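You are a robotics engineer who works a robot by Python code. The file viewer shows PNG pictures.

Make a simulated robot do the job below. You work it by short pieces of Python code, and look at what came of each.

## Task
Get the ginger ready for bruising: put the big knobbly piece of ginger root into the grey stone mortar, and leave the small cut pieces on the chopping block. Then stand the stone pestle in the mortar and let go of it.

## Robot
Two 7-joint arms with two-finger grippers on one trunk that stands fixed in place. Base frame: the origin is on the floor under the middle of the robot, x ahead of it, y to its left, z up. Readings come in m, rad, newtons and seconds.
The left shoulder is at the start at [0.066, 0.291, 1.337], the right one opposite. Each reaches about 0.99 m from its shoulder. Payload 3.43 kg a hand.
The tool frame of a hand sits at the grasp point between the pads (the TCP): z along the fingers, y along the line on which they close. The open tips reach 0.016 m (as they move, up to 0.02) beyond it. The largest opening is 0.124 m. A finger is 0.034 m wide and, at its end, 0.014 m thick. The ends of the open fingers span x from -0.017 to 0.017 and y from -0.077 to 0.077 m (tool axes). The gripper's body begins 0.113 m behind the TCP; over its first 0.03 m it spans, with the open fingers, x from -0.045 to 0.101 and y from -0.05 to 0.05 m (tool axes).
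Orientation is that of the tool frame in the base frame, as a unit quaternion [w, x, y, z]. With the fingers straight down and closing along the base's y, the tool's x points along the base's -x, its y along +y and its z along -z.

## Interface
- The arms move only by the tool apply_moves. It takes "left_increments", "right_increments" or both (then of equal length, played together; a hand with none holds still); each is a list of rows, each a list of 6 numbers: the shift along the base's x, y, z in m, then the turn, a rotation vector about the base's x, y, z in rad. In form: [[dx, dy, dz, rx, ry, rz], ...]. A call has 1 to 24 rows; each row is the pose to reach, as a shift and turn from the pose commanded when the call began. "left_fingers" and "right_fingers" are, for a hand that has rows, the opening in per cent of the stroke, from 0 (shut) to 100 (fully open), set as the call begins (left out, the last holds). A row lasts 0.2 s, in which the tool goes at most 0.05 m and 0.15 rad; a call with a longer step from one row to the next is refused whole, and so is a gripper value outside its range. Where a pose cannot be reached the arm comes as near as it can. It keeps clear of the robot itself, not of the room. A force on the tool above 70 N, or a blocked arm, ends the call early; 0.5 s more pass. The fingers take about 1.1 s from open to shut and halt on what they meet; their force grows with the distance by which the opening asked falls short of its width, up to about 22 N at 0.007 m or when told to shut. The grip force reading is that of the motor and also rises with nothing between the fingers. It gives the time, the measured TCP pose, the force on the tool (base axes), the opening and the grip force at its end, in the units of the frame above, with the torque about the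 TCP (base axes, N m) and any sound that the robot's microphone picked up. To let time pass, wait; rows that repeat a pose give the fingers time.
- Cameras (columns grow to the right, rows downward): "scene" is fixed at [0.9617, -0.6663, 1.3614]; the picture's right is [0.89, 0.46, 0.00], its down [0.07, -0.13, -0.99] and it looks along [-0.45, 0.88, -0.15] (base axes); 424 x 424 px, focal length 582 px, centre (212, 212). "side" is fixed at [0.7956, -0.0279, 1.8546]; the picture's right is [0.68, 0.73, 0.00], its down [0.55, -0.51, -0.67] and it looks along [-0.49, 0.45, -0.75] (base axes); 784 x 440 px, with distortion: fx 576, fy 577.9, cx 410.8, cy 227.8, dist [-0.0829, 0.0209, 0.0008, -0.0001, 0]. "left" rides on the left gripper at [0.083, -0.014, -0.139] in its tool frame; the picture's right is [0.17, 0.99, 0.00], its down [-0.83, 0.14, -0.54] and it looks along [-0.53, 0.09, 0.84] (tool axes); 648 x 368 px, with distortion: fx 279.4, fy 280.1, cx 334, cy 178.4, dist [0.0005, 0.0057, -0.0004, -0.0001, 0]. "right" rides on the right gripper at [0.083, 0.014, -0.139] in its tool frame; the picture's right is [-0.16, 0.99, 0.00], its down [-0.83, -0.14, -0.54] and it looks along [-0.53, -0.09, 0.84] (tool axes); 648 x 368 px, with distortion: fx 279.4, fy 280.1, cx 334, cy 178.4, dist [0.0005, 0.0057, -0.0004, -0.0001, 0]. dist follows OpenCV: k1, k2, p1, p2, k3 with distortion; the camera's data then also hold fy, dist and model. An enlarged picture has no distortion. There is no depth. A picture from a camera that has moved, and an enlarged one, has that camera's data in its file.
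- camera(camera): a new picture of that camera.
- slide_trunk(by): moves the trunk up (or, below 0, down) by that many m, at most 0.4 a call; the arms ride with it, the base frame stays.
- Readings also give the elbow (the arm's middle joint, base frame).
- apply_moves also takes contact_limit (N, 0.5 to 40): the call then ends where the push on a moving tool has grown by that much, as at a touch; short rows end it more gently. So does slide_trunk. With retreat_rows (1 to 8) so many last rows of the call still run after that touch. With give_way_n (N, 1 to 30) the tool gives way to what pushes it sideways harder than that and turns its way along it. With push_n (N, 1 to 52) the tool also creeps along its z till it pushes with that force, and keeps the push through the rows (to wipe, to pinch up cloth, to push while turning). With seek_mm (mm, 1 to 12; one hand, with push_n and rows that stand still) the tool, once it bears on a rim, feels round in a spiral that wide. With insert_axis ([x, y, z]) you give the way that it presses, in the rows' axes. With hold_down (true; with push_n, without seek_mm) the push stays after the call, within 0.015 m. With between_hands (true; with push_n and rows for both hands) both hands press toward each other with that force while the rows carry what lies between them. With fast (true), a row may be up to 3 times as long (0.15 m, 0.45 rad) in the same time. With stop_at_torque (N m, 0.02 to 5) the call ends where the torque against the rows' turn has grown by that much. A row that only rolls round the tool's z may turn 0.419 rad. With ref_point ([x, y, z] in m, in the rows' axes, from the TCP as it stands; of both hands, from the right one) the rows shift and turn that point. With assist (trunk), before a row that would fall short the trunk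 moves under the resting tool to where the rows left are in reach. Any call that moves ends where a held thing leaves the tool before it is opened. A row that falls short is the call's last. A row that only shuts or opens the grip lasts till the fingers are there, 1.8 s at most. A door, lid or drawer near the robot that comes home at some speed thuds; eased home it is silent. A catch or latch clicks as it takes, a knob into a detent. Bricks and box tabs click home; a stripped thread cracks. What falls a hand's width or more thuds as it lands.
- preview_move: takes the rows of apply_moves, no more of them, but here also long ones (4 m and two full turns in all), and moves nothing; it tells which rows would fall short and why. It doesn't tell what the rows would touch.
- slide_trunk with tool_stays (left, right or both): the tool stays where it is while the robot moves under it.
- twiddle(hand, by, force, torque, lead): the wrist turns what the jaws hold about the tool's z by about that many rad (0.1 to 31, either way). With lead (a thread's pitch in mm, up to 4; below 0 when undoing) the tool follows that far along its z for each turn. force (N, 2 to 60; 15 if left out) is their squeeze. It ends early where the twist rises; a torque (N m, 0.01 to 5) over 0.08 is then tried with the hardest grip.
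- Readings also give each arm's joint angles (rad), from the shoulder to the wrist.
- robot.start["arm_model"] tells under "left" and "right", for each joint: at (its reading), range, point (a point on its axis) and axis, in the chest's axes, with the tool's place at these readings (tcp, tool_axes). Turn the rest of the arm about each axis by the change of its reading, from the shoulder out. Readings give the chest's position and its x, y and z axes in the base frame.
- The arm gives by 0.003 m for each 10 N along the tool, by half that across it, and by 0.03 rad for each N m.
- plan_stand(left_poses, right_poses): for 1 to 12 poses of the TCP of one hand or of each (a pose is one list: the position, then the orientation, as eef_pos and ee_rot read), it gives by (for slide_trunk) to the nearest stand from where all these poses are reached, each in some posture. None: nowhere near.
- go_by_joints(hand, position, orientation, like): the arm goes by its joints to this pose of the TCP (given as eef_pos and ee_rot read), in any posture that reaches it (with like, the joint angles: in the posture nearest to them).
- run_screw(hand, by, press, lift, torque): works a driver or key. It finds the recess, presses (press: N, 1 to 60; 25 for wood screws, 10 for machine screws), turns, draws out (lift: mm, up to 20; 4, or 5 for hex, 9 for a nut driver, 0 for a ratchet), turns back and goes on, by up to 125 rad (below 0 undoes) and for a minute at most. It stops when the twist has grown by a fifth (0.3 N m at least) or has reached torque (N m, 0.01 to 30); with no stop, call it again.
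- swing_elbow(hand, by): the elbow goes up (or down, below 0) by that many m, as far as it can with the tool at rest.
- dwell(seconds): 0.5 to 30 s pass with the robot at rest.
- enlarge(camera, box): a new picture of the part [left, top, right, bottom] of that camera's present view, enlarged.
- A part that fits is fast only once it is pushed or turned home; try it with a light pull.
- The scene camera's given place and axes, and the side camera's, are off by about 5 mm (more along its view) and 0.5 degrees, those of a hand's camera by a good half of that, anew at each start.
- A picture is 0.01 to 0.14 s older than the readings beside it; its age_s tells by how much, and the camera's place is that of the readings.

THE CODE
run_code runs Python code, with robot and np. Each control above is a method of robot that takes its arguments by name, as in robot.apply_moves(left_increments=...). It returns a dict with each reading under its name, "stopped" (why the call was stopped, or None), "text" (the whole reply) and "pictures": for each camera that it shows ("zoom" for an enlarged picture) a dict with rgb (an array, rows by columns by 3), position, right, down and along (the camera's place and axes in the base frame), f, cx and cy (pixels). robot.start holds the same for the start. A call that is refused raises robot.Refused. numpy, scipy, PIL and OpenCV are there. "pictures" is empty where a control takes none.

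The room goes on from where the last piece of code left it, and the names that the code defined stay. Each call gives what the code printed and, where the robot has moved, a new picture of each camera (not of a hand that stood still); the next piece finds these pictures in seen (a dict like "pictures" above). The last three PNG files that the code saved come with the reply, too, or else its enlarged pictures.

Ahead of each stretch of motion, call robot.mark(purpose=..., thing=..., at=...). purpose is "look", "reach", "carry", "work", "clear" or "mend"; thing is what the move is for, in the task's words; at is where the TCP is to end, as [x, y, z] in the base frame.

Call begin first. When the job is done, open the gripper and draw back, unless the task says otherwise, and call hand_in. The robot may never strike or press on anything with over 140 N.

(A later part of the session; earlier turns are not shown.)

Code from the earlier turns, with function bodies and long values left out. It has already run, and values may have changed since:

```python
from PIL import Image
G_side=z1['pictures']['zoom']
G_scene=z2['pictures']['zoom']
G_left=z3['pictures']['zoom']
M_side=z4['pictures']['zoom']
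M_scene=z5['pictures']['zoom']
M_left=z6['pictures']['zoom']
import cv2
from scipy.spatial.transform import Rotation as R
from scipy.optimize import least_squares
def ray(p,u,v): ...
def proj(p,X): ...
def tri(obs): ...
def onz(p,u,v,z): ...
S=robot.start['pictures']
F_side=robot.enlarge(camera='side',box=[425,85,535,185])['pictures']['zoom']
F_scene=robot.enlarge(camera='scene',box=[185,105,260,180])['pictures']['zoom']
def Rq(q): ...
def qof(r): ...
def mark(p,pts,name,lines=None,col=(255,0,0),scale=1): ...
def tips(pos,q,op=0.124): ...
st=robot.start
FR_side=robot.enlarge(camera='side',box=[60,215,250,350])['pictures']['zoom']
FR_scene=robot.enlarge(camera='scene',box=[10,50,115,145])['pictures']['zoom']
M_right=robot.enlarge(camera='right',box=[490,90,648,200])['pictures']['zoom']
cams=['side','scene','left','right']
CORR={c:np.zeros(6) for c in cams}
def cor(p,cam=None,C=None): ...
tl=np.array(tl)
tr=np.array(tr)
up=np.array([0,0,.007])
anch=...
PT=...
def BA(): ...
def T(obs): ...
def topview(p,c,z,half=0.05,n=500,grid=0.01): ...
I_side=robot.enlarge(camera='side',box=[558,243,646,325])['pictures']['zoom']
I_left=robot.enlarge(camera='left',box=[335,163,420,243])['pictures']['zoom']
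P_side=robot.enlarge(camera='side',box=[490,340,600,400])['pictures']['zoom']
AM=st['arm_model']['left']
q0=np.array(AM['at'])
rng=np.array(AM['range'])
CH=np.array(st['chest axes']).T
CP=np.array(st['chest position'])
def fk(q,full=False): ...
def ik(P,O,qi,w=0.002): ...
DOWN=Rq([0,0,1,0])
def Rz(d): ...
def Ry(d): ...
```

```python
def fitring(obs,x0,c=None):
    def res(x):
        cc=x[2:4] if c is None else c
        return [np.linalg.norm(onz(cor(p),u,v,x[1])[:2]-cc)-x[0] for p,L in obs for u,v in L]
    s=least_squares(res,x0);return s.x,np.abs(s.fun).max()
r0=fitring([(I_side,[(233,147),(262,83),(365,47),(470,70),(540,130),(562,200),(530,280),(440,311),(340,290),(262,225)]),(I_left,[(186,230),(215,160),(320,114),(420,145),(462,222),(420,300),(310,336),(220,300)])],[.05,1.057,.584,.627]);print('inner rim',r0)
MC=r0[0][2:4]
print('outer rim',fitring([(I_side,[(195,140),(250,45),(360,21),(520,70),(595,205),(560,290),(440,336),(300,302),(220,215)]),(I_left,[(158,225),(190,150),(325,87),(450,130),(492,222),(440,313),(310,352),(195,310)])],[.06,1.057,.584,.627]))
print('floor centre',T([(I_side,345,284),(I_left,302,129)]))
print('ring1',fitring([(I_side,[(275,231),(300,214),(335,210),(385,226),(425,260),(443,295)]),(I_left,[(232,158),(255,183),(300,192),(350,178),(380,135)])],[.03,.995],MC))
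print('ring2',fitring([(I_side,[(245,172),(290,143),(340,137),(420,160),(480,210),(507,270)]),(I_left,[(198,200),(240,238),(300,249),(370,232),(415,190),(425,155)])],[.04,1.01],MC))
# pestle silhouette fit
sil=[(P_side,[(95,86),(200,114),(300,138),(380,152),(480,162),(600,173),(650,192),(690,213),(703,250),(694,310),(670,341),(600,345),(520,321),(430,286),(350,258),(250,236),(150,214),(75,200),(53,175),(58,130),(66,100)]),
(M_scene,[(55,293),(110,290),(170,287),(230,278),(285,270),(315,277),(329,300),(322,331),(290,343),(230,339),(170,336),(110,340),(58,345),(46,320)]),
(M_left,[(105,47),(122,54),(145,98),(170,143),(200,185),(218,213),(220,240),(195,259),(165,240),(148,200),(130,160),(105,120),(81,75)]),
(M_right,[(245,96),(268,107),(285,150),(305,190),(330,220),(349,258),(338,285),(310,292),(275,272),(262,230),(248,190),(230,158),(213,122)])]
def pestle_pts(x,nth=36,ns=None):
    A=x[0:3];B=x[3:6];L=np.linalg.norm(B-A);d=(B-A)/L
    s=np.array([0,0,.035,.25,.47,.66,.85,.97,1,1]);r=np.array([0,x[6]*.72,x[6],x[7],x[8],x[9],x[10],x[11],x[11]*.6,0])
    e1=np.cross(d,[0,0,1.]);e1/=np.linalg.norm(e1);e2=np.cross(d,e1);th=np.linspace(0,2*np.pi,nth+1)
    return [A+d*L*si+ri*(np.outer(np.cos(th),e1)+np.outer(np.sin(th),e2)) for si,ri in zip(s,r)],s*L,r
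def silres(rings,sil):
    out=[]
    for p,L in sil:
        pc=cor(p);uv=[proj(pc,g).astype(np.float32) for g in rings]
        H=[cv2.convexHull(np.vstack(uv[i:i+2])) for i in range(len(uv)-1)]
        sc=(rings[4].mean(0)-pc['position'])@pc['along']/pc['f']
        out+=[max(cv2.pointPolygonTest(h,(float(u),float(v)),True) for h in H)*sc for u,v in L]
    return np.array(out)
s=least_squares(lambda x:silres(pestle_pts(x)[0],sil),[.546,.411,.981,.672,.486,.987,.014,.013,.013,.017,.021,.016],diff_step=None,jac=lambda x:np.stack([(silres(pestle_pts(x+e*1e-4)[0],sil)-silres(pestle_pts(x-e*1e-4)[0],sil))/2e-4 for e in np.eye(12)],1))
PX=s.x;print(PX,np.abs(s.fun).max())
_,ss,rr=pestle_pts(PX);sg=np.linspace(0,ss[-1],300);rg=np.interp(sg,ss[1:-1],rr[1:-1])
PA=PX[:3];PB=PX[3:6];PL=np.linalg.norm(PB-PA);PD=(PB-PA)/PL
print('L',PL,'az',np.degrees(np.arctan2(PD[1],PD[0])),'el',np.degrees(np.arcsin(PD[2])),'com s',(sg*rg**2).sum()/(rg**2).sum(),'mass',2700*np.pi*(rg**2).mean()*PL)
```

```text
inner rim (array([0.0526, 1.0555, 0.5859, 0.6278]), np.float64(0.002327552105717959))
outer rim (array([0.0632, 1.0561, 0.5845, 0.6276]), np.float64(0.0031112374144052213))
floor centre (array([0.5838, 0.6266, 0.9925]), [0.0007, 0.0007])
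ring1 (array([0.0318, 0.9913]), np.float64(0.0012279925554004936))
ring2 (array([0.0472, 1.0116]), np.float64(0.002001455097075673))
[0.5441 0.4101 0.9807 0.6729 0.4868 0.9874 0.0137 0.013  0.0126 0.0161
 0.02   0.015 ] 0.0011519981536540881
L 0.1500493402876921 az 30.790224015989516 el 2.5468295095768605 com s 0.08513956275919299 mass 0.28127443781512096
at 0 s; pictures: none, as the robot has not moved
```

```python
MC=np.array([.5845,.6272])
def grasp_O(th,flip):
    O=Rz(30.8)*Ry(-(90-th))*DOWN
    return O*Rz(180) if flip else O
def margin(q): return np.min(np.minimum(q-rng[:,0],rng[:,1]-q))
def final_pose(Og,Pg,phi,al,psi,rb=0.012,zb=1.0):
    u=np.array([np.cos(np.radians(phi)),np.sin(np.radians(phi)),0])
    dn=-(u*np.sin(np.radians(al))+np.array([0,0,np.cos(np.radians(al))]))
    ax=np.cross(PD,dn);Rm=R.from_rotvec(ax/np.linalg.norm(ax)*np.arccos(PD@dn))
    Rt=R.from_rotvec(dn*np.radians(psi))*Rm
    Bf=np.array([*MC,zb])+u*rb
    return Bf+Rt.apply(Pg-PB),Rt*Og,Rt
qm=ik(np.array([.584,.627,1.11]),DOWN,q0)[0]
import time;t0=time.time()
for th in (55,70):
  for flip in (0,1):
    Og=grasp_O(th,flip);Pg=PA+PD*.045;Pg[2]=.991
    qi=qm.copy();qi[6]+=0.5-(np.pi if flip else 0)
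    qg,e=ik(Pg,Og,qi);print('GRASP',th,flip,qg,round(e,4),round(margin(qg),2))
    for psi in range(-180,180,45):
        Pf,Of,Rt=final_pose(Og,Pg,0,0.01,psi)
        q=qg;me=0;mm=9
        for t in np.linspace(0,1,4)[1:]:
            q,e=ik(Pg+(Pf-Pg)*t+[0,0,.08*t],R.from_rotvec(Rt.as_rotvec()*t)*Og,q);me=max(me,e);mm=min(mm,margin(q))
        print('  ',psi,'z',Of.apply([0,0,1]).round(2),'rot',round(np.degrees(Rt.magnitude())),q.round(2),round(me,4),round(mm,2))
print(time.time()-t0)
```

```text
GRASP 55 0 [-1.1419  2.12    1.3236  2.0048 -1.2447 -0.682   2.992 ] 0.0222 0.01
   -180 z [ 0.72  0.43 -0.54] rot 180 [-1.14  1.86  1.39  2.17  1.46 -2.    2.99] 0.1371 0.01
   -135 z [ 0.82 -0.21 -0.54] rot 149 [-1.14  2.12  2.56  0.04 -1.46  0.01  2.99] 0.1801 0.01
   -90 z [ 0.43 -0.72 -0.54] rot 121 [-0.9   2.27  0.37  0.38 -1.46  2.    2.99] 0.0253 0.01
   -45 z [-0.21 -0.82 -0.54] rot 101 [-0.78  2.4   0.08  0.59 -0.85  2.    2.99] 0.0854 0.01
   0 z [-0.72 -0.43 -0.54] rot 93 [-0.8   2.56 -0.18  0.6  -0.08  2.    2.99] 0.1207 0.01
   45 z [-0.82  0.21 -0.54] rot 101 [-0.54  2.56  0.27  1.2  -1.46  0.68  1.4 ] 0.2116 0.01
   90 z [-0.43  0.72 -0.54] rot 121 [-0.51  2.56  0.41  1.4  -1.46  0.1   0.92] 0.1339 0.01
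   135 z [ 0.21  0.82 -0.54] rot 149 [-0.45  2.56  0.47  1.75 -1.46 -0.32  0.69] 0.0141 0.01
GRASP 55 1 [-0.7363  2.3711  0.7054  2.0517 -1.0248 -0.5849  0.1476] 0.0001 0.19
   -180 z [ 0.72  0.43 -0.54] rot 180 [-0.18  1.74  0.64  2.1  -1.05 -0.77  2.57] 0.0002 0.36
   -135 z [ 0.82 -0.21 -0.54] rot 149 [-0.14  1.37  0.84  1.77 -0.89  0.08  1.39] 0.0 0.55
   -90 z [ 0.43 -0.72 -0.54] rot 121 [-0.53  1.92  0.64  0.97 -0.72  1.29  0.79] 0.0001 0.49
   -45 z [-0.21 -0.82 -0.54] rot 101 [-0.9   2.25  0.5   0.46 -0.    2.    0.85] 0.0553 0.01
   0 z [-0.72 -0.43 -0.54] rot 93 [-0.78  2.56 -0.13  0.63  0.14  2.    0.15] 0.1148 0.01
   45 z [-0.82  0.21 -0.54] rot 101 [-0.54  2.56  0.27  1.2  -1.46  0.68 -1.74] 0.2116 0.01
   90 z [-0.43  0.72 -0.54] rot 121 [-0.51  2.56  0.41  1.4  -1.46  0.1  -2.22] 0.1339 0.01
   135 z [ 0.21  0.82 -0.54] rot 149 [-0.45  2.56  0.47  1.75 -1.46 -0.32 -2.45] 0.0141 0.01
GRASP 70 0 [-1.0587  2.1917  1.3121  1.8526 -1.3293 -0.3406  2.992 ] 0.0015 0.01
   -180 z [ 0.82  0.49 -0.3 ] rot 180 [ 0.95 -0.13  0.77  2.2   0.06 -1.28  2.62] 0.0489 0.01
   -135 z [ 0.92 -0.23 -0.3 ] rot 149 [-1.14  2.12  1.81  0.04 -1.46  1.02  2.99] 0.1776 0.01
   -90 z [ 0.49 -0.82 -0.3 ] rot 121 [-0.99  2.17  0.67  0.42 -1.46  2.    2.99] 0.0115 0.01
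   -45 z [-0.23 -0.92 -0.3 ] rot 101 [-0.77  2.3   0.24  0.7  -0.9   2.    2.99] 0.1255 0.01
   0 z [-0.82 -0.49 -0.3 ] rot 93 [-0.77  2.56 -0.19  0.75 -0.08  2.    2.99] 0.1752 0.01
   45 z [-0.92  0.23 -0.3 ] rot 101 [-0.56  2.56  0.22  1.26 -1.46  0.64  1.39] 0.2722 0.01
   90 z [-0.49  0.82 -0.3 ] rot 121 [-0.55  2.56  0.36  1.43 -1.46 -0.05  0.91] 0.1844 0.01
   135 z [ 0.23  0.92 -0.3 ] rot 149 [-0.48  2.56  0.4   1.8  -1.46 -0.53  0.79] 0.0675 0.01
GRASP 70 1 [-0.6831  2.3508  0.7089  1.8972 -0.9788 -0.1959 -0.025 ] 0.0001 0.21
   -180 z [ 0.82  0.49 -0.3 ] rot 180 [ 0.37  0.99  0.33  2.19 -0.57 -1.16  1.45] 0.0001 0.32
   -135 z [ 0.92 -0.23 -0.3 ] rot 149 [-0.1   1.18  0.78  1.81 -0.65  0.11  1.24] 0.0 0.66
   -90 z [ 0.49 -0.82 -0.3 ] rot 121 [-0.93  1.81  1.08  0.93 -0.47  1.4   0.95] 0.0002 0.23
   -45 z [-0.23 -0.92 -0.3 ] rot 101 [-0.99  2.14  0.79  0.56 -0.    2.    0.99] 0.0879 0.01
   0 z [-0.82 -0.49 -0.3 ] rot 93 [-0.75  2.56 -0.14  0.77  0.11  2.    0.14] 0.1703 0.01
   45 z [-0.92  0.23 -0.3 ] rot 101 [-0.56  2.56  0.22  1.26 -1.46  0.64 -1.75] 0.2722 0.01
   90 z [-0.49  0.82 -0.3 ] rot 121 [-0.55  2.56  0.36  1.43 -1.46 -0.05 -2.23] 0.1844 0.01
   135 z [ 0.23  0.92 -0.3 ] rot 149 [-0.48  2.56  0.4   1.8  -1.46 -0.53 -2.36] 0.0675 0.01
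2.348355770111084
at 0 s; pictures: none, as the robot has not moved
```

```python
from scipy.spatial.transform import Slerp
from scipy.interpolate import BPoly
last=st
def cur(): return np.array(last['left_eef_pos']),Rq(last['left_ee_rot'])
def bez(P):
    b=BPoly(np.array(P,float)[:,None,:],[0,1]);return lambda t:b(t)
def sm(t,a=0,b=1):
    t=np.clip((t-a)/(b-a),0,1);return t*t*(3-2*t)
def sample(fp,fo,dp=0.04,dr=0.13,ease=(1,1)):
    ts=np.linspace(0,1,201);P=np.array([fp(t) for t in ts]);O=[fo(t) for t in ts]
    c=np.concatenate([[0],np.cumsum([max(np.linalg.norm(P[i+1]-P[i])/dp,(O[i+1]*O[i].inv()).magnitude()/dr,1e-9) for i in range(200)])])
    n=2
    while True:
        w=np.ones(n)
        if ease[0]: w[:2]=np.minimum(w[:2],[.4,.8])
        if ease[1]: w[-2:]=np.minimum(w[-2:],[.7,.3])
        if w.sum()>=c[-1]:break
        n+=1
    tt=np.interp(np.cumsum(w)/w.sum()*c[-1],c,ts)
    return [(fp(t),fo(t)) for t in tt]
def rows(poses,base=None):
    p0,o0=base or cur()
    return [[float(v) for v in np.concatenate([p-p0,(o*o0.inv()).as_rotvec()])] for p,o in poses]
def slerp(a,b,f=lambda t:t):
    v=(b*a.inv()).as_rotvec();return lambda t:R.from_rotvec(v*f(t))*a
def show(r):
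    print('stopped',r['stopped'],{k:r[k] for k in r if k.startswith('left_') or k in('time_s','chest position')})
def go(poses,**kw):
    global last
    last=robot.apply_moves(left_increments=rows(poses),**kw);print(last['text']);return last
OG=Rz(-7)*DOWN;GP=np.array([.359,.7755,.988])
p0,o0=cur();pre=GP+[0,0,.045]
ps=sample(bez([p0,[.362,.73,1.22],pre+[0,0,.08],pre]),slerp(o0,OG))
pv=robot.preview_move(left_increments=rows(ps));print(len(ps),pv['text'])
for th in (60,):
    Og=grasp_O(th,1);Pg=PA+PD*.05;Pg[2]=.991
    qi=qm.copy();qi[6]+=0.5-np.pi
    qg,e=ik(Pg,Og,qi)
    for phi in (-10,-25,-40,-55):
        Pf,Of,Rt=final_pose(Og,Pg,phi,18,-(phi+360-210.8),.02,1.005)
        print(phi,Pf,Of.apply([0,0,1]),Of.apply([0,1,0]),np.degrees(Rt.magnitude()),ik(Pf,Of,qg),ik(Pf+[0,0,.08],Of,qg)[1])
```

```text
12 every row is in reach
-10 [0.6269 0.6177 1.1022] [ 0.7033  0.0953 -0.7044] [-0.0597  0.9954  0.0751] 155.78752540632905 (array([-0.4414,  1.7011,  0.7576,  1.8176, -0.7308, -0.2907,  1.855 ]), np.float64(3.589458658872826e-05)) 4.451109782251851e-05
-25 [0.6229 0.6067 1.1022] [ 0.7124 -0.0433 -0.7005] [0.1494 0.9846 0.091 ] 145.92436486090924 (array([-0.4176,  1.6525,  0.7502,  1.7831, -0.6952, -0.125 ,  1.6171]), np.float64(2.4788805193235804e-05)) 3.0839921467241256e-05
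-40 [0.6162 0.5972 1.1022] [ 0.6865 -0.2034 -0.6981] [0.3741 0.922  0.0993] 135.45500770876004 (array([-0.4112,  1.6348,  0.7491,  1.7067, -0.6882,  0.0979,  1.3807]), np.float64(2.083860435613056e-05)) 2.2213571558336964e-05
-55 [0.6073 0.59   1.1022] [ 0.6123 -0.3717 -0.6978] [0.5973 0.7957 0.1003] 124.52064992663955 (array([-0.439 ,  1.6714,  0.7487,  1.5796, -0.7009,  0.3716,  1.1437]), np.float64(2.648839463563573e-05)) 2.0080964422425374e-05
at 0 s; pictures: scene, side
```

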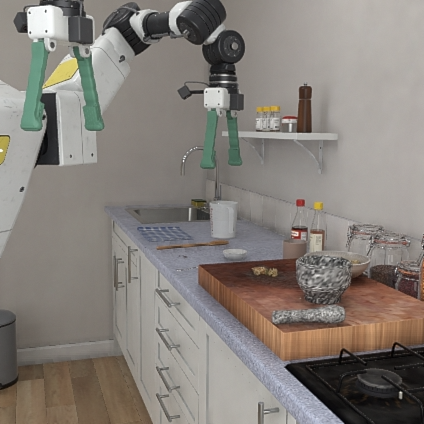

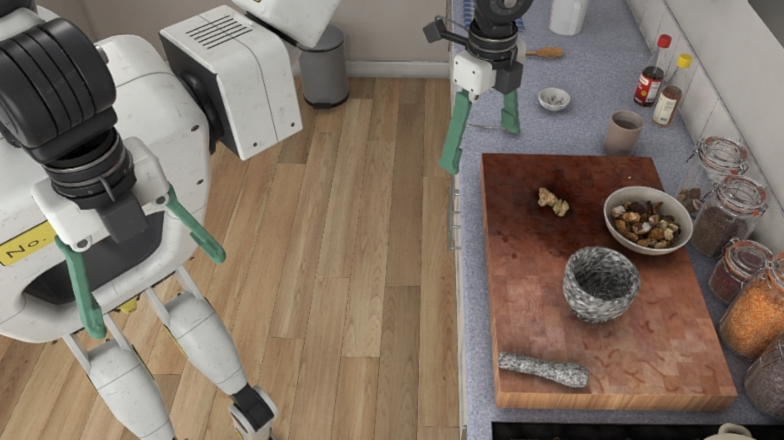

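```python
robot.mark(purpose='reach',thing='big knobbly piece of ginger root',at=GP.tolist())
r=go(ps,left_fingers=54)
def zoom_at(cam,X,half,asp=1.0):
    p=robot.camera(camera=cam)['pictures'][cam];pc=cor(p,cam)
    u,v=proj(pc,np.array(X))[0];h=half*p['f']/((np.array(X)-p['position'])@p['along'])
    H,W=p['rgb'].shape[:2]
    z=robot.enlarge(camera=cam,box=[int(max(0,u-h*asp)),int(max(0,v-h)),int(min(W,u+h*asp)),int(min(H,v+h))])['pictures']['zoom'];z['cam']=cam
    return z
GO=[[x,y,.9755] for x,y in [(.3315,.792),(.336,.7975),(.346,.7997),(.352,.7985),(.358,.7955),(.366,.7967),(.375,.795),(.383,.7925),(.381,.769),(.37,.767),(.368,.757),(.361,.7535),(.354,.757),(.355,.769),(.346,.7705),(.341,.777),(.341,.7825),(.336,.783),(.3315,.792)]]
a=zoom_at('left',[.365,.78,.976],.055);b=zoom_at('side',[.365,.78,1.0],.06);c=zoom_at('scene',[.365,.78,1.0],.07)
mark(cor(a),[],'a.png',[GO]);mark(cor(b),tips(r['left_eef_pos'],r['left_ee_rot'],r['left_opening']),'b.png',[GO]);mark(cor(c),tips(r['left_eef_pos'],r['left_ee_rot'],r['left_opening']),'c.png',scale=2);
```

```text
time_s: 2.9
left_eef_pos: [0.3575, 0.7763, 1.0335]
left_ee_rot: [0.002, 0.06, 0.998, -0.002]
left_wrist_force: [0.2, -0.9, -0.2]
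left_torque: [0.0, -0.01, -0.01]
left_opening: 0.0664
left_gripper_force: 0.2
left_joint angles: [0.216, 1.976, -0.377, 1.477, -1.007, 0.45, 1.454]
left_elbow: [0.1231, 0.6495, 1.4672]
right_eef_pos: [0.3552, 0.0186, 1.3746]
right_ee_rot: [0.0, -0.003, 1.0, 0.002]
right_wrist_force: [0.2, 0.2, 0.6]
right_torque: [-0.02, 0.02, 0.01]
right_opening: 0.124
right_gripper_force: 0.1
right_joint angles: [2.962, 0.021, -1.569, 1.665, -1.461, 0.97, -3.011]
right_elbow: [0.2817, -0.2686, 1.6561]
left joints allow a turn about the tool's z of: [5.236, -1.745]
trunk travel left (down, up): [-0.489, 0.101]
chest position: [0.0474, -0.0006, 1.3454]
chest axes: [[0.9143, 0.0, -0.405], [0.0, 1.0, 0.0], [0.405, 0.0, 0.9143]]
at 3 s; pictures: scene, left, side, a.png, b.png, c.png
```

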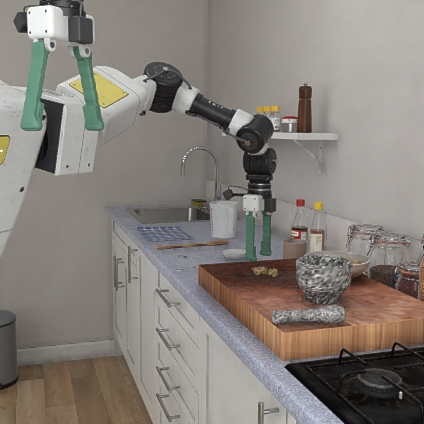

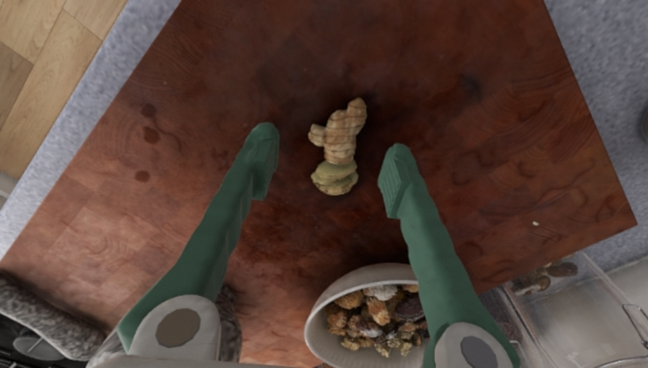

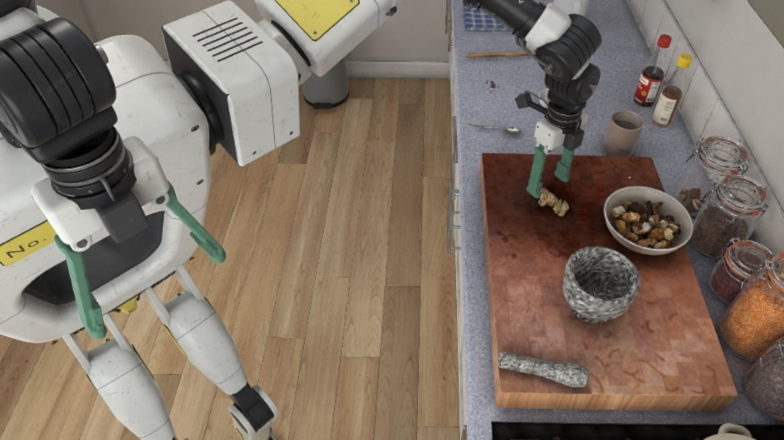

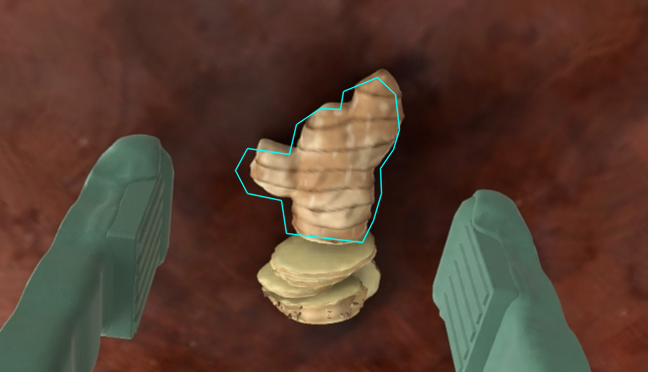

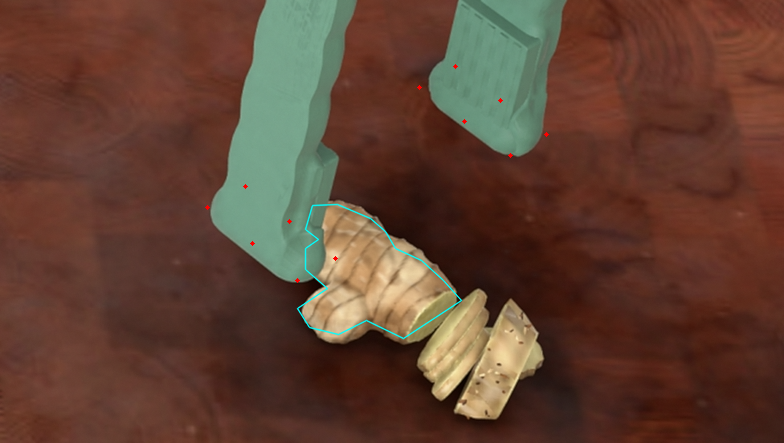

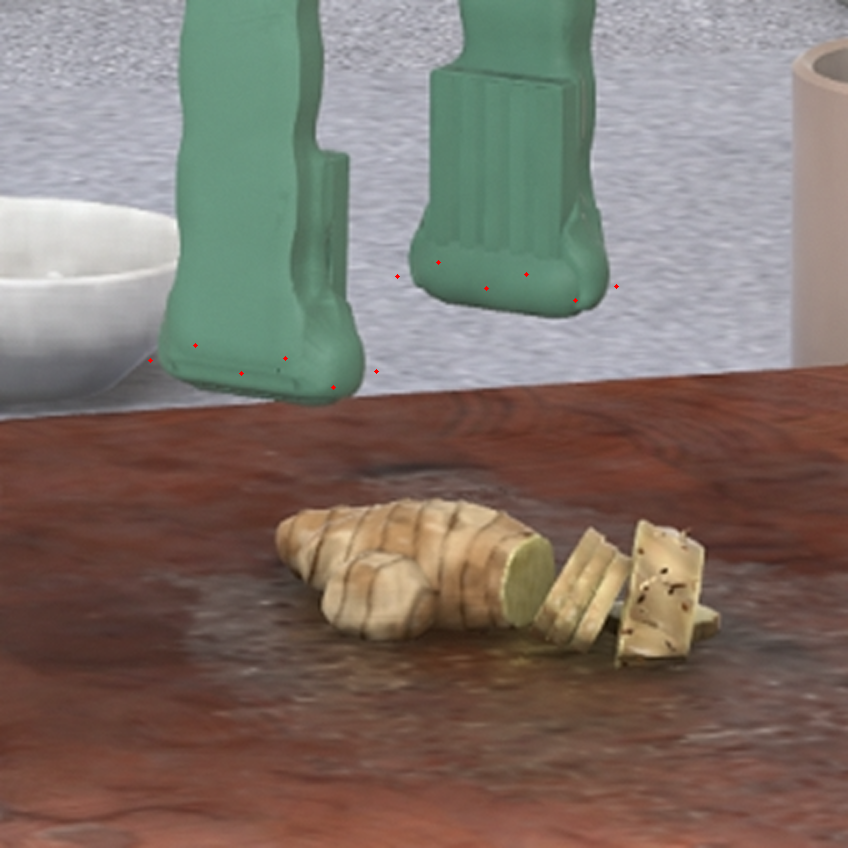

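```python
def zat(p,u,v,xy):
    o,d=ray(cor(p),u,v);t=(np.array(xy)-o[:2])@d[:2]/(d[:2]@d[:2]);return o+t*d
print('knob bottom',zat(c,192,320,(.3615,.763)),'top',zat(c,190,276,(.361,.765)))
print('body top',zat(c,220,250,(.362,.783)),'slice bottom',zat(c,312,333,(.408,.762)))
print('tip',T([(a,385,71),(c,139,270),(G_side,293,151)]))
print('knob',T([(a,270,168),(c,190,298),(G_side,309,238),(G_left,274,151)]))
print('crumb2',T([(dict(seen['left'],cam='left'),535,223.5),(S['left'],574,149.7)]))
Image.fromarray(topview(cor(a),(.365,.785),.974,n=700)).save('a.png')
```

```text
knob bottom [0.3633 0.7637 0.9673] top [0.3617 0.7653 0.9816]
body top [0.3644 0.784  0.9866] slice bottom [0.4063 0.7613 0.9688]
tip (array([0.3309, 0.7943, 0.9732]), [0.0005, 0.0005, 0.0005])
knob (array([0.3617, 0.7638, 0.9739]), [0.0012, 0.0009, 0.0002, 0.0003])
crumb2 (array([0.448 , 0.9815, 0.9636]), [0.0003, 0.0003])
at 3 s; pictures: a.png
```

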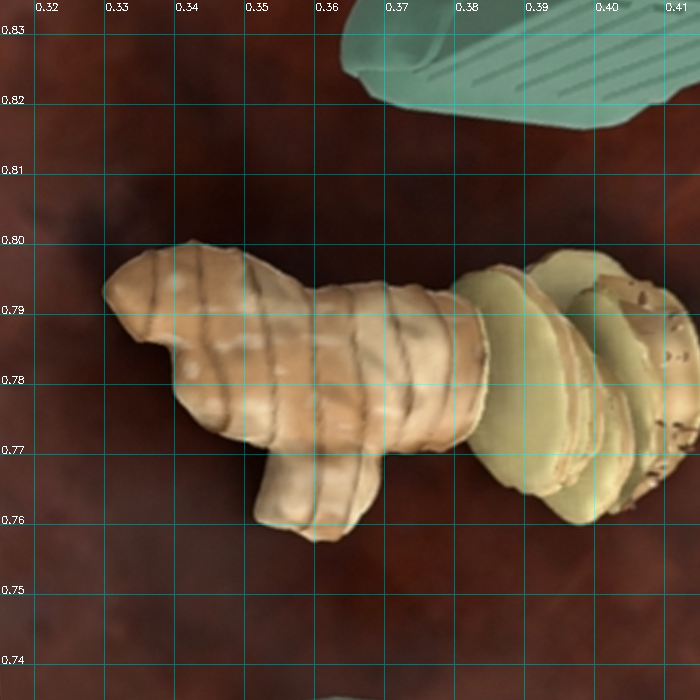

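```python
GP=np.array([.359,.7775,.9878]);OG=Rz(-9)*DOWN
robot.mark(purpose='reach',thing='big knobbly piece of ginger root',at=GP.tolist())
p0,o0=cur();f=slerp(o0,OG)
r=go([(p0+(GP-p0)*t,f(t)) for t in (.5,1)],contact_limit=6)
if r['stopped'] is None:
    last=robot.apply_moves(left_increments=[[0]*6],left_fingers=0);show(last)
a=zoom_at('left',[.365,.78,.976],.055);b=zoom_at('side',[.365,.78,.98],.05);c=zoom_at('scene',[.365,.78,.98],.06)
```

```text
time_s: 5.0
left_eef_pos: [0.3591, 0.7767, 0.9895]
left_ee_rot: [0.0, 0.077, 0.997, 0.002]
left_wrist_force: [-0.4, 0.3, 1.1]
left_torque: [-0.07, 0.02, -0.01]
left_opening: 0.0664
left_gripper_force: 0.1
left_joint angles: [0.098, 1.916, -0.311, 1.452, -0.956, 0.393, 1.426]
left_elbow: [0.1347, 0.6517, 1.442]
right_eef_pos: [0.3557, 0.0187, 1.3744]
right_ee_rot: [0.0, -0.002, 1.0, 0.002]
right_wrist_force: [0.9, -1.0, 0.5]
right_torque: [0.02, 0.01, 0.0]
right_opening: 0.124
right_gripper_force: 0.0
right_joint angles: [2.96, 0.021, -1.569, 1.665, -1.461, 0.97, -3.011]
right_elbow: [0.2817, -0.2686, 1.6561]
left joints allow a turn about the tool's z of: [5.411, -1.745]
trunk travel left (down, up): [-0.489, 0.101]
chest position: [0.0479, -0.0006, 1.3454]
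chest axes: [[0.9141, 0.0, -0.4054], [0.0, 1.0, 0.0], [0.4054, 0.0, 0.9141]]
stopped None {'time_s': 6.2, 'left_eef_pos': [0.3589, 0.7771, 0.9883], 'left_ee_rot': [0.0, 0.078, 0.997, 0.001], 'left_wrist_force': [-0.1, 0.3, -0.7], 'left_mean force': [0.1, 0.05, 1.2], 'left_torque': [0.01, 0.01, 0.02], 'left_opening': 0.0378, 'left_gripper_force': 21.9, 'left_joint angles': [0.089, 1.916, -0.307, 1.447, -0.958, 0.398, 1.424], 'left_elbow': [0.1331, 0.6544, 1.4381], 'chest position': [0.0478, -0.0006, 1.3454]}
at 6 s; pictures: scene, left, side, 029_zoom.png, 031_zoom.png, 033_zoom.png
```

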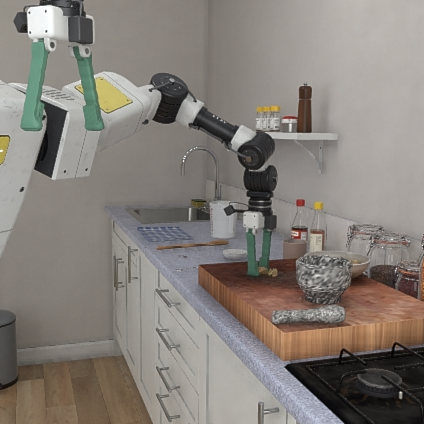

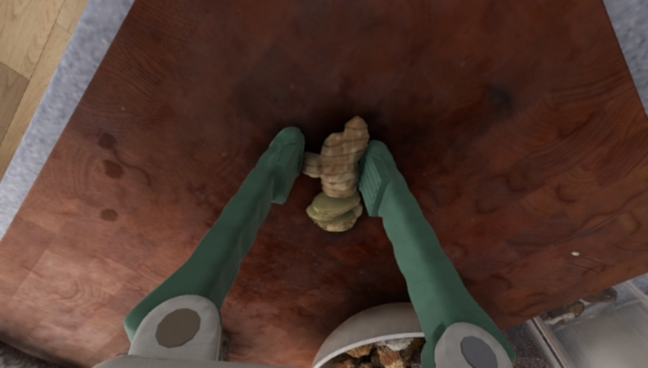

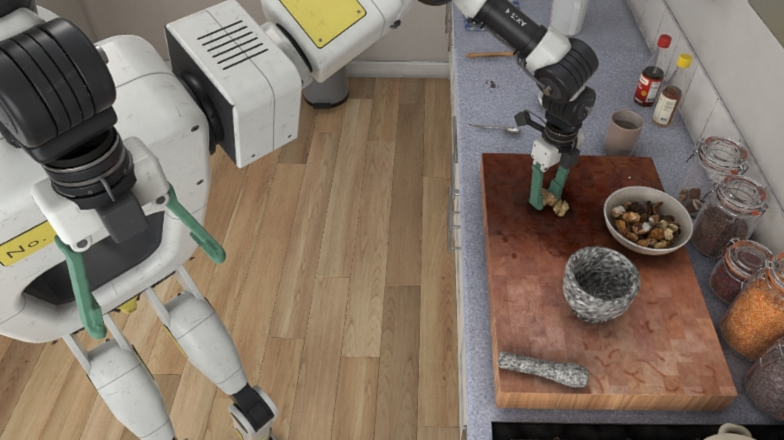

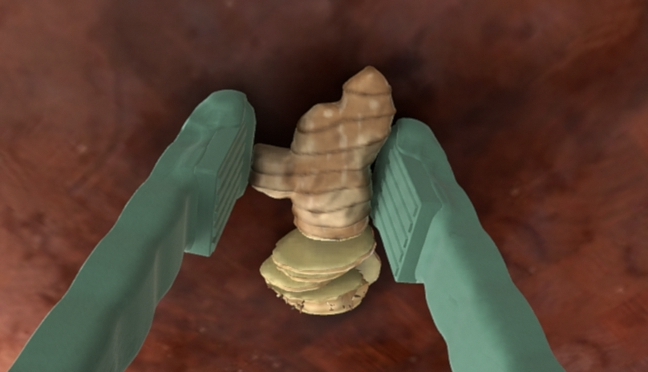

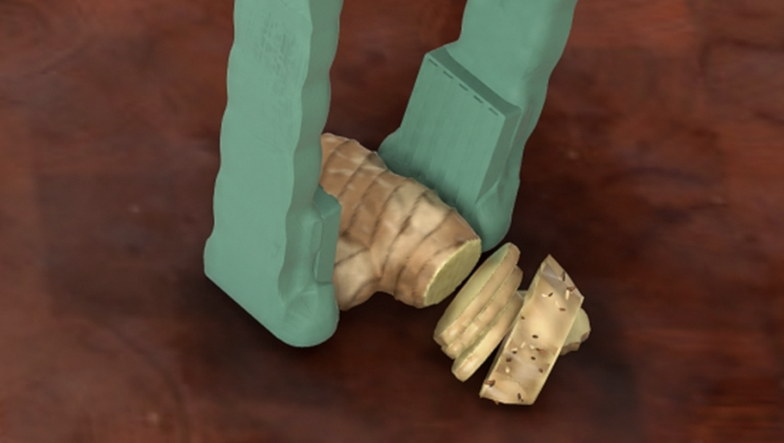

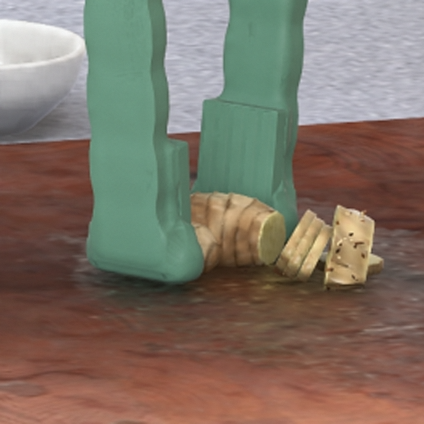

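```python
OM=Rz(-130)*DOWN
uy=OM.apply([0,1,0])
MP=np.array([*MC,1.021])-uy*0.003
p0,o0=cur();pre=np.array([MP[0],MP[1],1.098])
fp=bez([p0,p0+[-.006,0,.09],p0+[0,0,.17],pre+[-.03,.02,.06],pre])
ps=sample(fp,slerp(o0,OM,lambda t:sm(t,.08,1.0)),dp=.035,dr=.14)
print(len(ps),[(round(np.linalg.norm(p[:2]-MC),3),round(p[2],3)) for p,o in ps])
pv=robot.preview_move(left_increments=rows(ps));print(pv['text'])
if 'every row' in pv['text']:
    robot.mark(purpose='carry',thing='big knobbly piece of ginger root into the mortar',at=MP.tolist())
    r=go(ps)
    a=zoom_at('left',[*MC,1.05],.08);b=zoom_at('side',[*MC,1.06],.08);c=zoom_at('scene',[*MC,1.06],.09)
```

```text
19 [(np.float64(0.271), np.float64(1.002)), (np.float64(0.271), np.float64(1.029)), (np.float64(0.265), np.float64(1.06)), (np.float64(0.256), np.float64(1.079)), (np.float64(0.246), np.float64(1.093)), (np.float64(0.235), np.float64(1.103)), (np.float64(0.223), np.float64(1.112)), (np.float64(0.209), np.float64(1.119)), (np.float64(0.195), np.float64(1.125)), (np.float64(0.179), np.float64(1.129)), (np.float64(0.163), np.float64(1.133)), (np.float64(0.145), np.float64(1.135)), (np.float64(0.126), np.float64(1.136)), (np.float64(0.105), np.float64(1.136)), (np.float64(0.083), np.float64(1.134)), (np.float64(0.058), np.float64(1.129)), (np.float64(0.029), np.float64(1.119)), (np.float64(0.009), np.float64(1.106)), (np.float64(0.003), np.float64(1.098))]
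every row is in reach
time_s: 10.5
left_eef_pos: [0.5846, 0.6299, 1.0982]
left_ee_rot: [0.0, 0.906, 0.424, 0.004]
left_wrist_force: [0.8, 0.7, -0.3]
left_torque: [-0.01, -0.04, 0.0]
left_opening: 0.0378
left_gripper_force: 21.5
left_joint angles: [-0.408, 2.452, 0.124, 1.276, -0.801, 0.766, -0.211]
left_elbow: [0.3083, 0.5343, 1.517]
right_eef_pos: [0.3554, 0.0186, 1.3746]
right_ee_rot: [0.0, -0.002, 1.0, 0.002]
right_wrist_force: [0.2, -0.3, 1.0]
right_torque: [0.0, 0.01, 0.01]
right_opening: 0.124
right_gripper_force: 0.1
right_joint angles: [2.964, 0.021, -1.569, 1.663, -1.463, 0.972, -3.012]
right_elbow: [0.2817, -0.2686, 1.6561]
left joints allow a turn about the tool's z of: [2.967, -3.491]
trunk travel left (down, up): [-0.489, 0.101]
chest position: [0.0486, -0.0005, 1.3436]
chest axes: [[0.9137, -0.0001, -0.4064], [0.0001, 1.0, 0.0], [0.4064, 0.0, 0.9137]]
at 10 s; pictures: scene, left, side, 038_zoom.png, 040_zoom.png, 042_zoom.png
```

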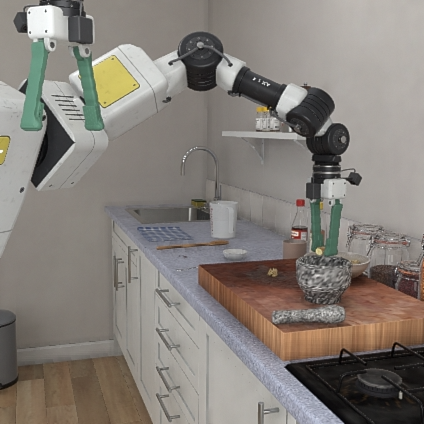

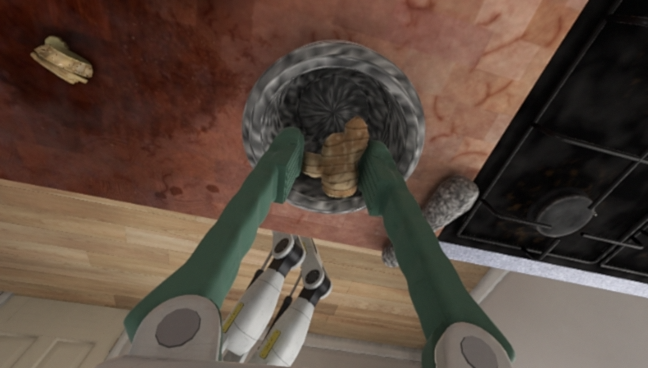

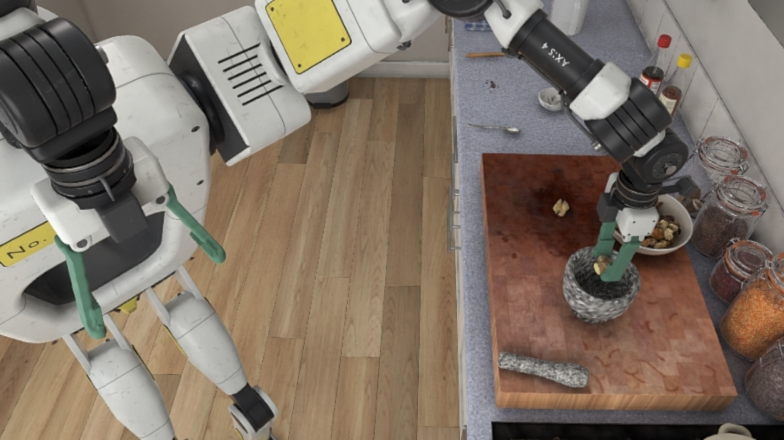

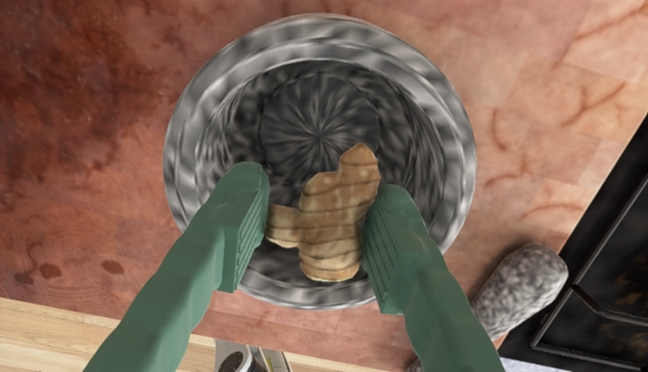

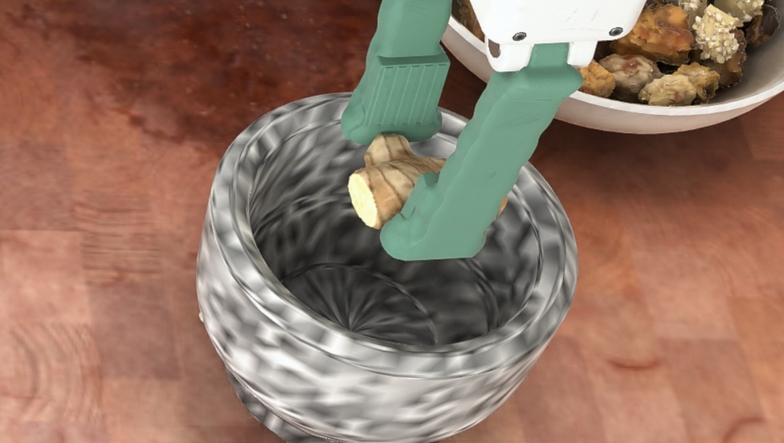

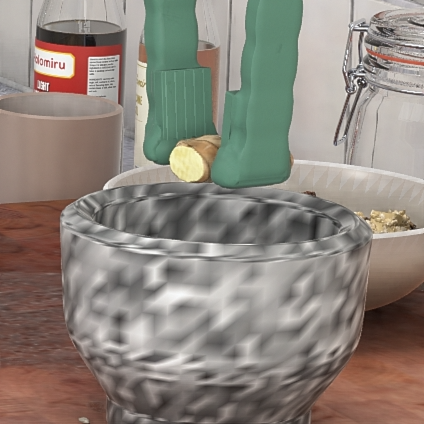

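```python
A2=a
print('floor centre',T([(I_side,345,284),(I_left,302,129),(a,318,133)]))
print('ring1',fitring([(a,[(260,135),(280,90),(320,72),(360,87),(380,130)]),(I_side,[(275,231),(300,214),(335,210),(385,226),(425,260),(443,295)]),(I_left,[(232,158),(255,183),(300,192),(350,178),(380,135)])],[.03,.995,*MC]))
def circ(r,z,c=None):
    c=MC if c is None else c
    t=np.linspace(0,2*np.pi,60);return np.stack([c[0]+r*np.cos(t),c[1]+r*np.sin(t),0*t+z],1)
RG=[circ(.031,.9915),circ(.046,1.012),circ(.051,1.055),circ(.064,1.055)]
mark(cor(a),[[*MC,.9915]],'a.png',RG+pestle_pts(PX)[0][1:-1],scale=2);mark(cor(b),[[*MC,.9915]],'b.png',RG);mark(cor(c),[],'c.png',RG,scale=2);
```

```text
floor centre (array([0.5839, 0.6291, 0.9896]), [0.0007, 0.0026, 0.0022])
ring1 (array([0.0324, 0.9903, 0.5848, 0.6281]), np.float64(0.002220926724678815))
at 10 s; pictures: a.png, b.png, c.png
```

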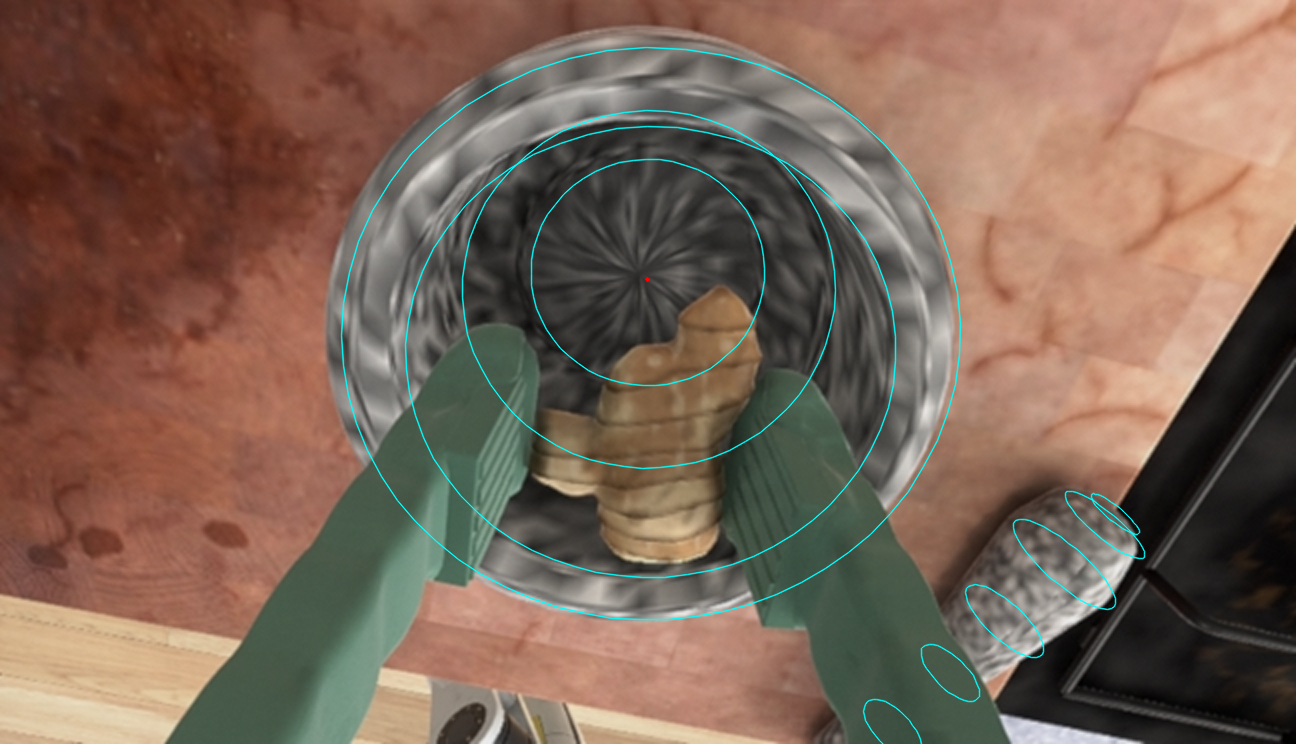

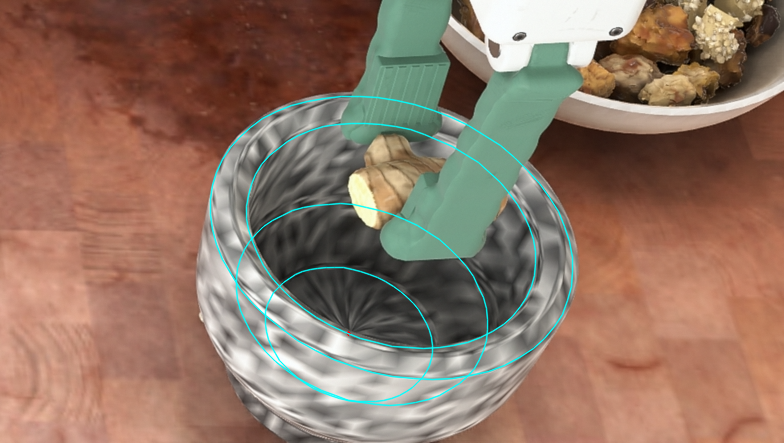

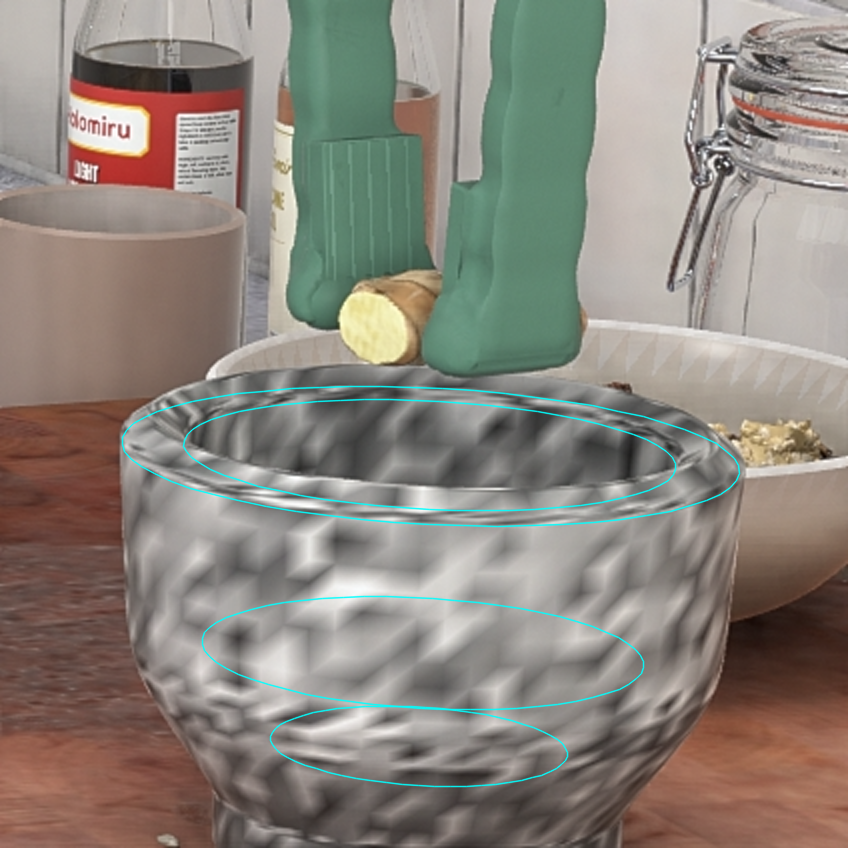

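```python
PT['floor']=([(I_side,345,284),(I_left,302,129),(A2,318,133)],.0006,0)
PT['st1']=([(M_side,216,11),(A2,50,271),(S['left'],405,75)],.001,1)
PT['st2']=([(M_side,238,50),(A2,113,267),(S['left'],387,98)],.001,1)
pp,oo=cur()
# fingertip centres as now seen by the fixed cameras
fc=[pp+oo.apply([0,s*(.0378/2+.007),.013]) for s in(-1,1)]
print(proj(cor(b),fc),proj(cor(c),fc))
anch+= [(b,(392,123),fc[0]),(b,(434,240),fc[1]),(c,(181,148),fc[0]),(c,(251,171),fc[1])]
ZB=BA()
print(proj(cor(b),fc),proj(cor(c),fc))
```

```text
[[394.8734 119.6988]
 [437.1829 234.1762]] [[184.4563 143.5708]
 [253.8339 166.9473]]
side [-0.0017  0.0013  0.0036  0.0012  0.0034 -0.0003]
scene [-0.0022 -0.0036 -0.0011  0.0062 -0.0007 -0.0092]
left [ 0.0015 -0.0002 -0.0001 -0.      0.0027 -0.0042]
right [-0.      0.0005 -0.0005 -0.0011  0.      0.001 ]
z 0.9673067055801757 cost 12.537128874888872
corner (array([0.5835, 0.3754, 0.9669]), [0.0002, 0.0002, 0.0001, 0.0001])
crumb (array([0.5362, 0.6111, 0.9686]), [0.0007, 0.0004, 0.0004, 0.0001])
far (array([0.1626, 0.7964, 0.9671]), [0.0008, 0.0008])
far2 (array([0.4444, 1.081 , 0.9672]), [0.0013, 0.0013])
near2 (array([0.8684, 0.6593, 0.9656]), [0.0004, 0.0005, 0.0008])
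gtip (array([0.3322, 0.7949, 0.9748]), [0.0005, 0.0003, 0.0005])
gcut (array([0.382, 0.783, 0.976]), [0.0004, 0.0002, 0.0006])
gknob (array([0.3621, 0.7636, 0.9755]), [0.0003, 0.0002, 0.0005])
slice (array([0.397 , 0.794 , 0.9852]), [0.001, 0.0001, 0.0011])
floor (array([0.5846, 0.6295, 0.9918]), [0.0005, 0.0009, 0.0006])
st1 (array([0.3726, 0.6314, 0.9678]), [0.0006, 0.0003, 0.0006])
st2 (array([0.4127, 0.6125, 0.9683]), [0.0002, 0.0003, 0.0003])
[[391.5151 122.5485]
 [433.5964 237.0876]] [[182.4388 146.5138]
 [251.7052 170.1988]]
at 10 s; pictures: none, as the robot has not moved
```

```python
MC=np.array([.585,.6295])
MP=np.array([*MC,1.0245])-uy*0.002
robot.mark(purpose='carry',thing='big knobbly piece of ginger root into the mortar',at=MP.tolist())
p0,o0=cur()
r=go([(p0+(MP-p0)*t,OM) for t in (.34,.67,1)],contact_limit=4)
if r['stopped'] is None and abs(r['left_opening']-.0378)<.003:
    robot.mark(purpose='clear',thing='big knobbly piece of ginger root',at=MP.tolist())
    last=robot.apply_moves(left_increments=[[0]*6],left_fingers=38);show(last)
a=zoom_at('left',[*MC,1.0],.06);b=zoom_at('side',[*MC,1.03],.07)
```

```text
time_s: 13.8
left_eef_pos: [0.5839, 0.6302, 1.0249]
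left_ee_rot: [0.001, 0.907, 0.421, -0.001]
left_wrist_force: [-0.7, 0.2, -0.8]
left_torque: [-0.01, 0.01, -0.01]
left_opening: 0.0378
left_gripper_force: 21.7
left_joint angles: [-0.552, 2.414, 0.168, 1.265, -0.712, 0.681, -0.175]
left_elbow: [0.3247, 0.5448, 1.4764]
right_eef_pos: [0.3556, 0.0187, 1.3744]
right_ee_rot: [0.0, -0.002, 1.0, 0.002]
right_wrist_force: [0.1, 0.2, 0.2]
right_torque: [0.02, -0.02, 0.04]
right_opening: 0.124
right_gripper_force: 0.1
right_joint angles: [2.964, 0.021, -1.569, 1.663, -1.461, 0.972, -3.012]
right_elbow: [0.2817, -0.2686, 1.6561]
left joints allow a turn about the tool's z of: [2.967, -3.665]
trunk travel left (down, up): [-0.489, 0.101]
chest position: [0.0486, -0.0004, 1.3436]
chest axes: [[0.9137, 0.0, -0.4065], [0.0, 1.0, 0.0], [0.4065, 0.0, 0.9137]]
stopped None {'time_s': 14.3, 'left_eef_pos': [0.5844, 0.6299, 1.0251], 'left_ee_rot': [0.0, 0.908, 0.42, -0.003], 'left_wrist_force': [0.3, 0.0, 0.5], 'left_mean force': [0.1, -0.13, 0.04], 'left_torque': [0.01, -0.01, -0.03], 'left_opening': 0.047, 'left_gripper_force': 0.0, 'left_joint angles': [-0.555, 2.417, 0.168, 1.258, -0.714, 0.689, -0.176], 'left_elbow': [0.3222, 0.5415, 1.4737], 'chest position': [0.0489, -0.0007, 1.3436]}
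at 14 s; pictures: scene, left, side, 047_zoom.png, 049_zoom.png
```

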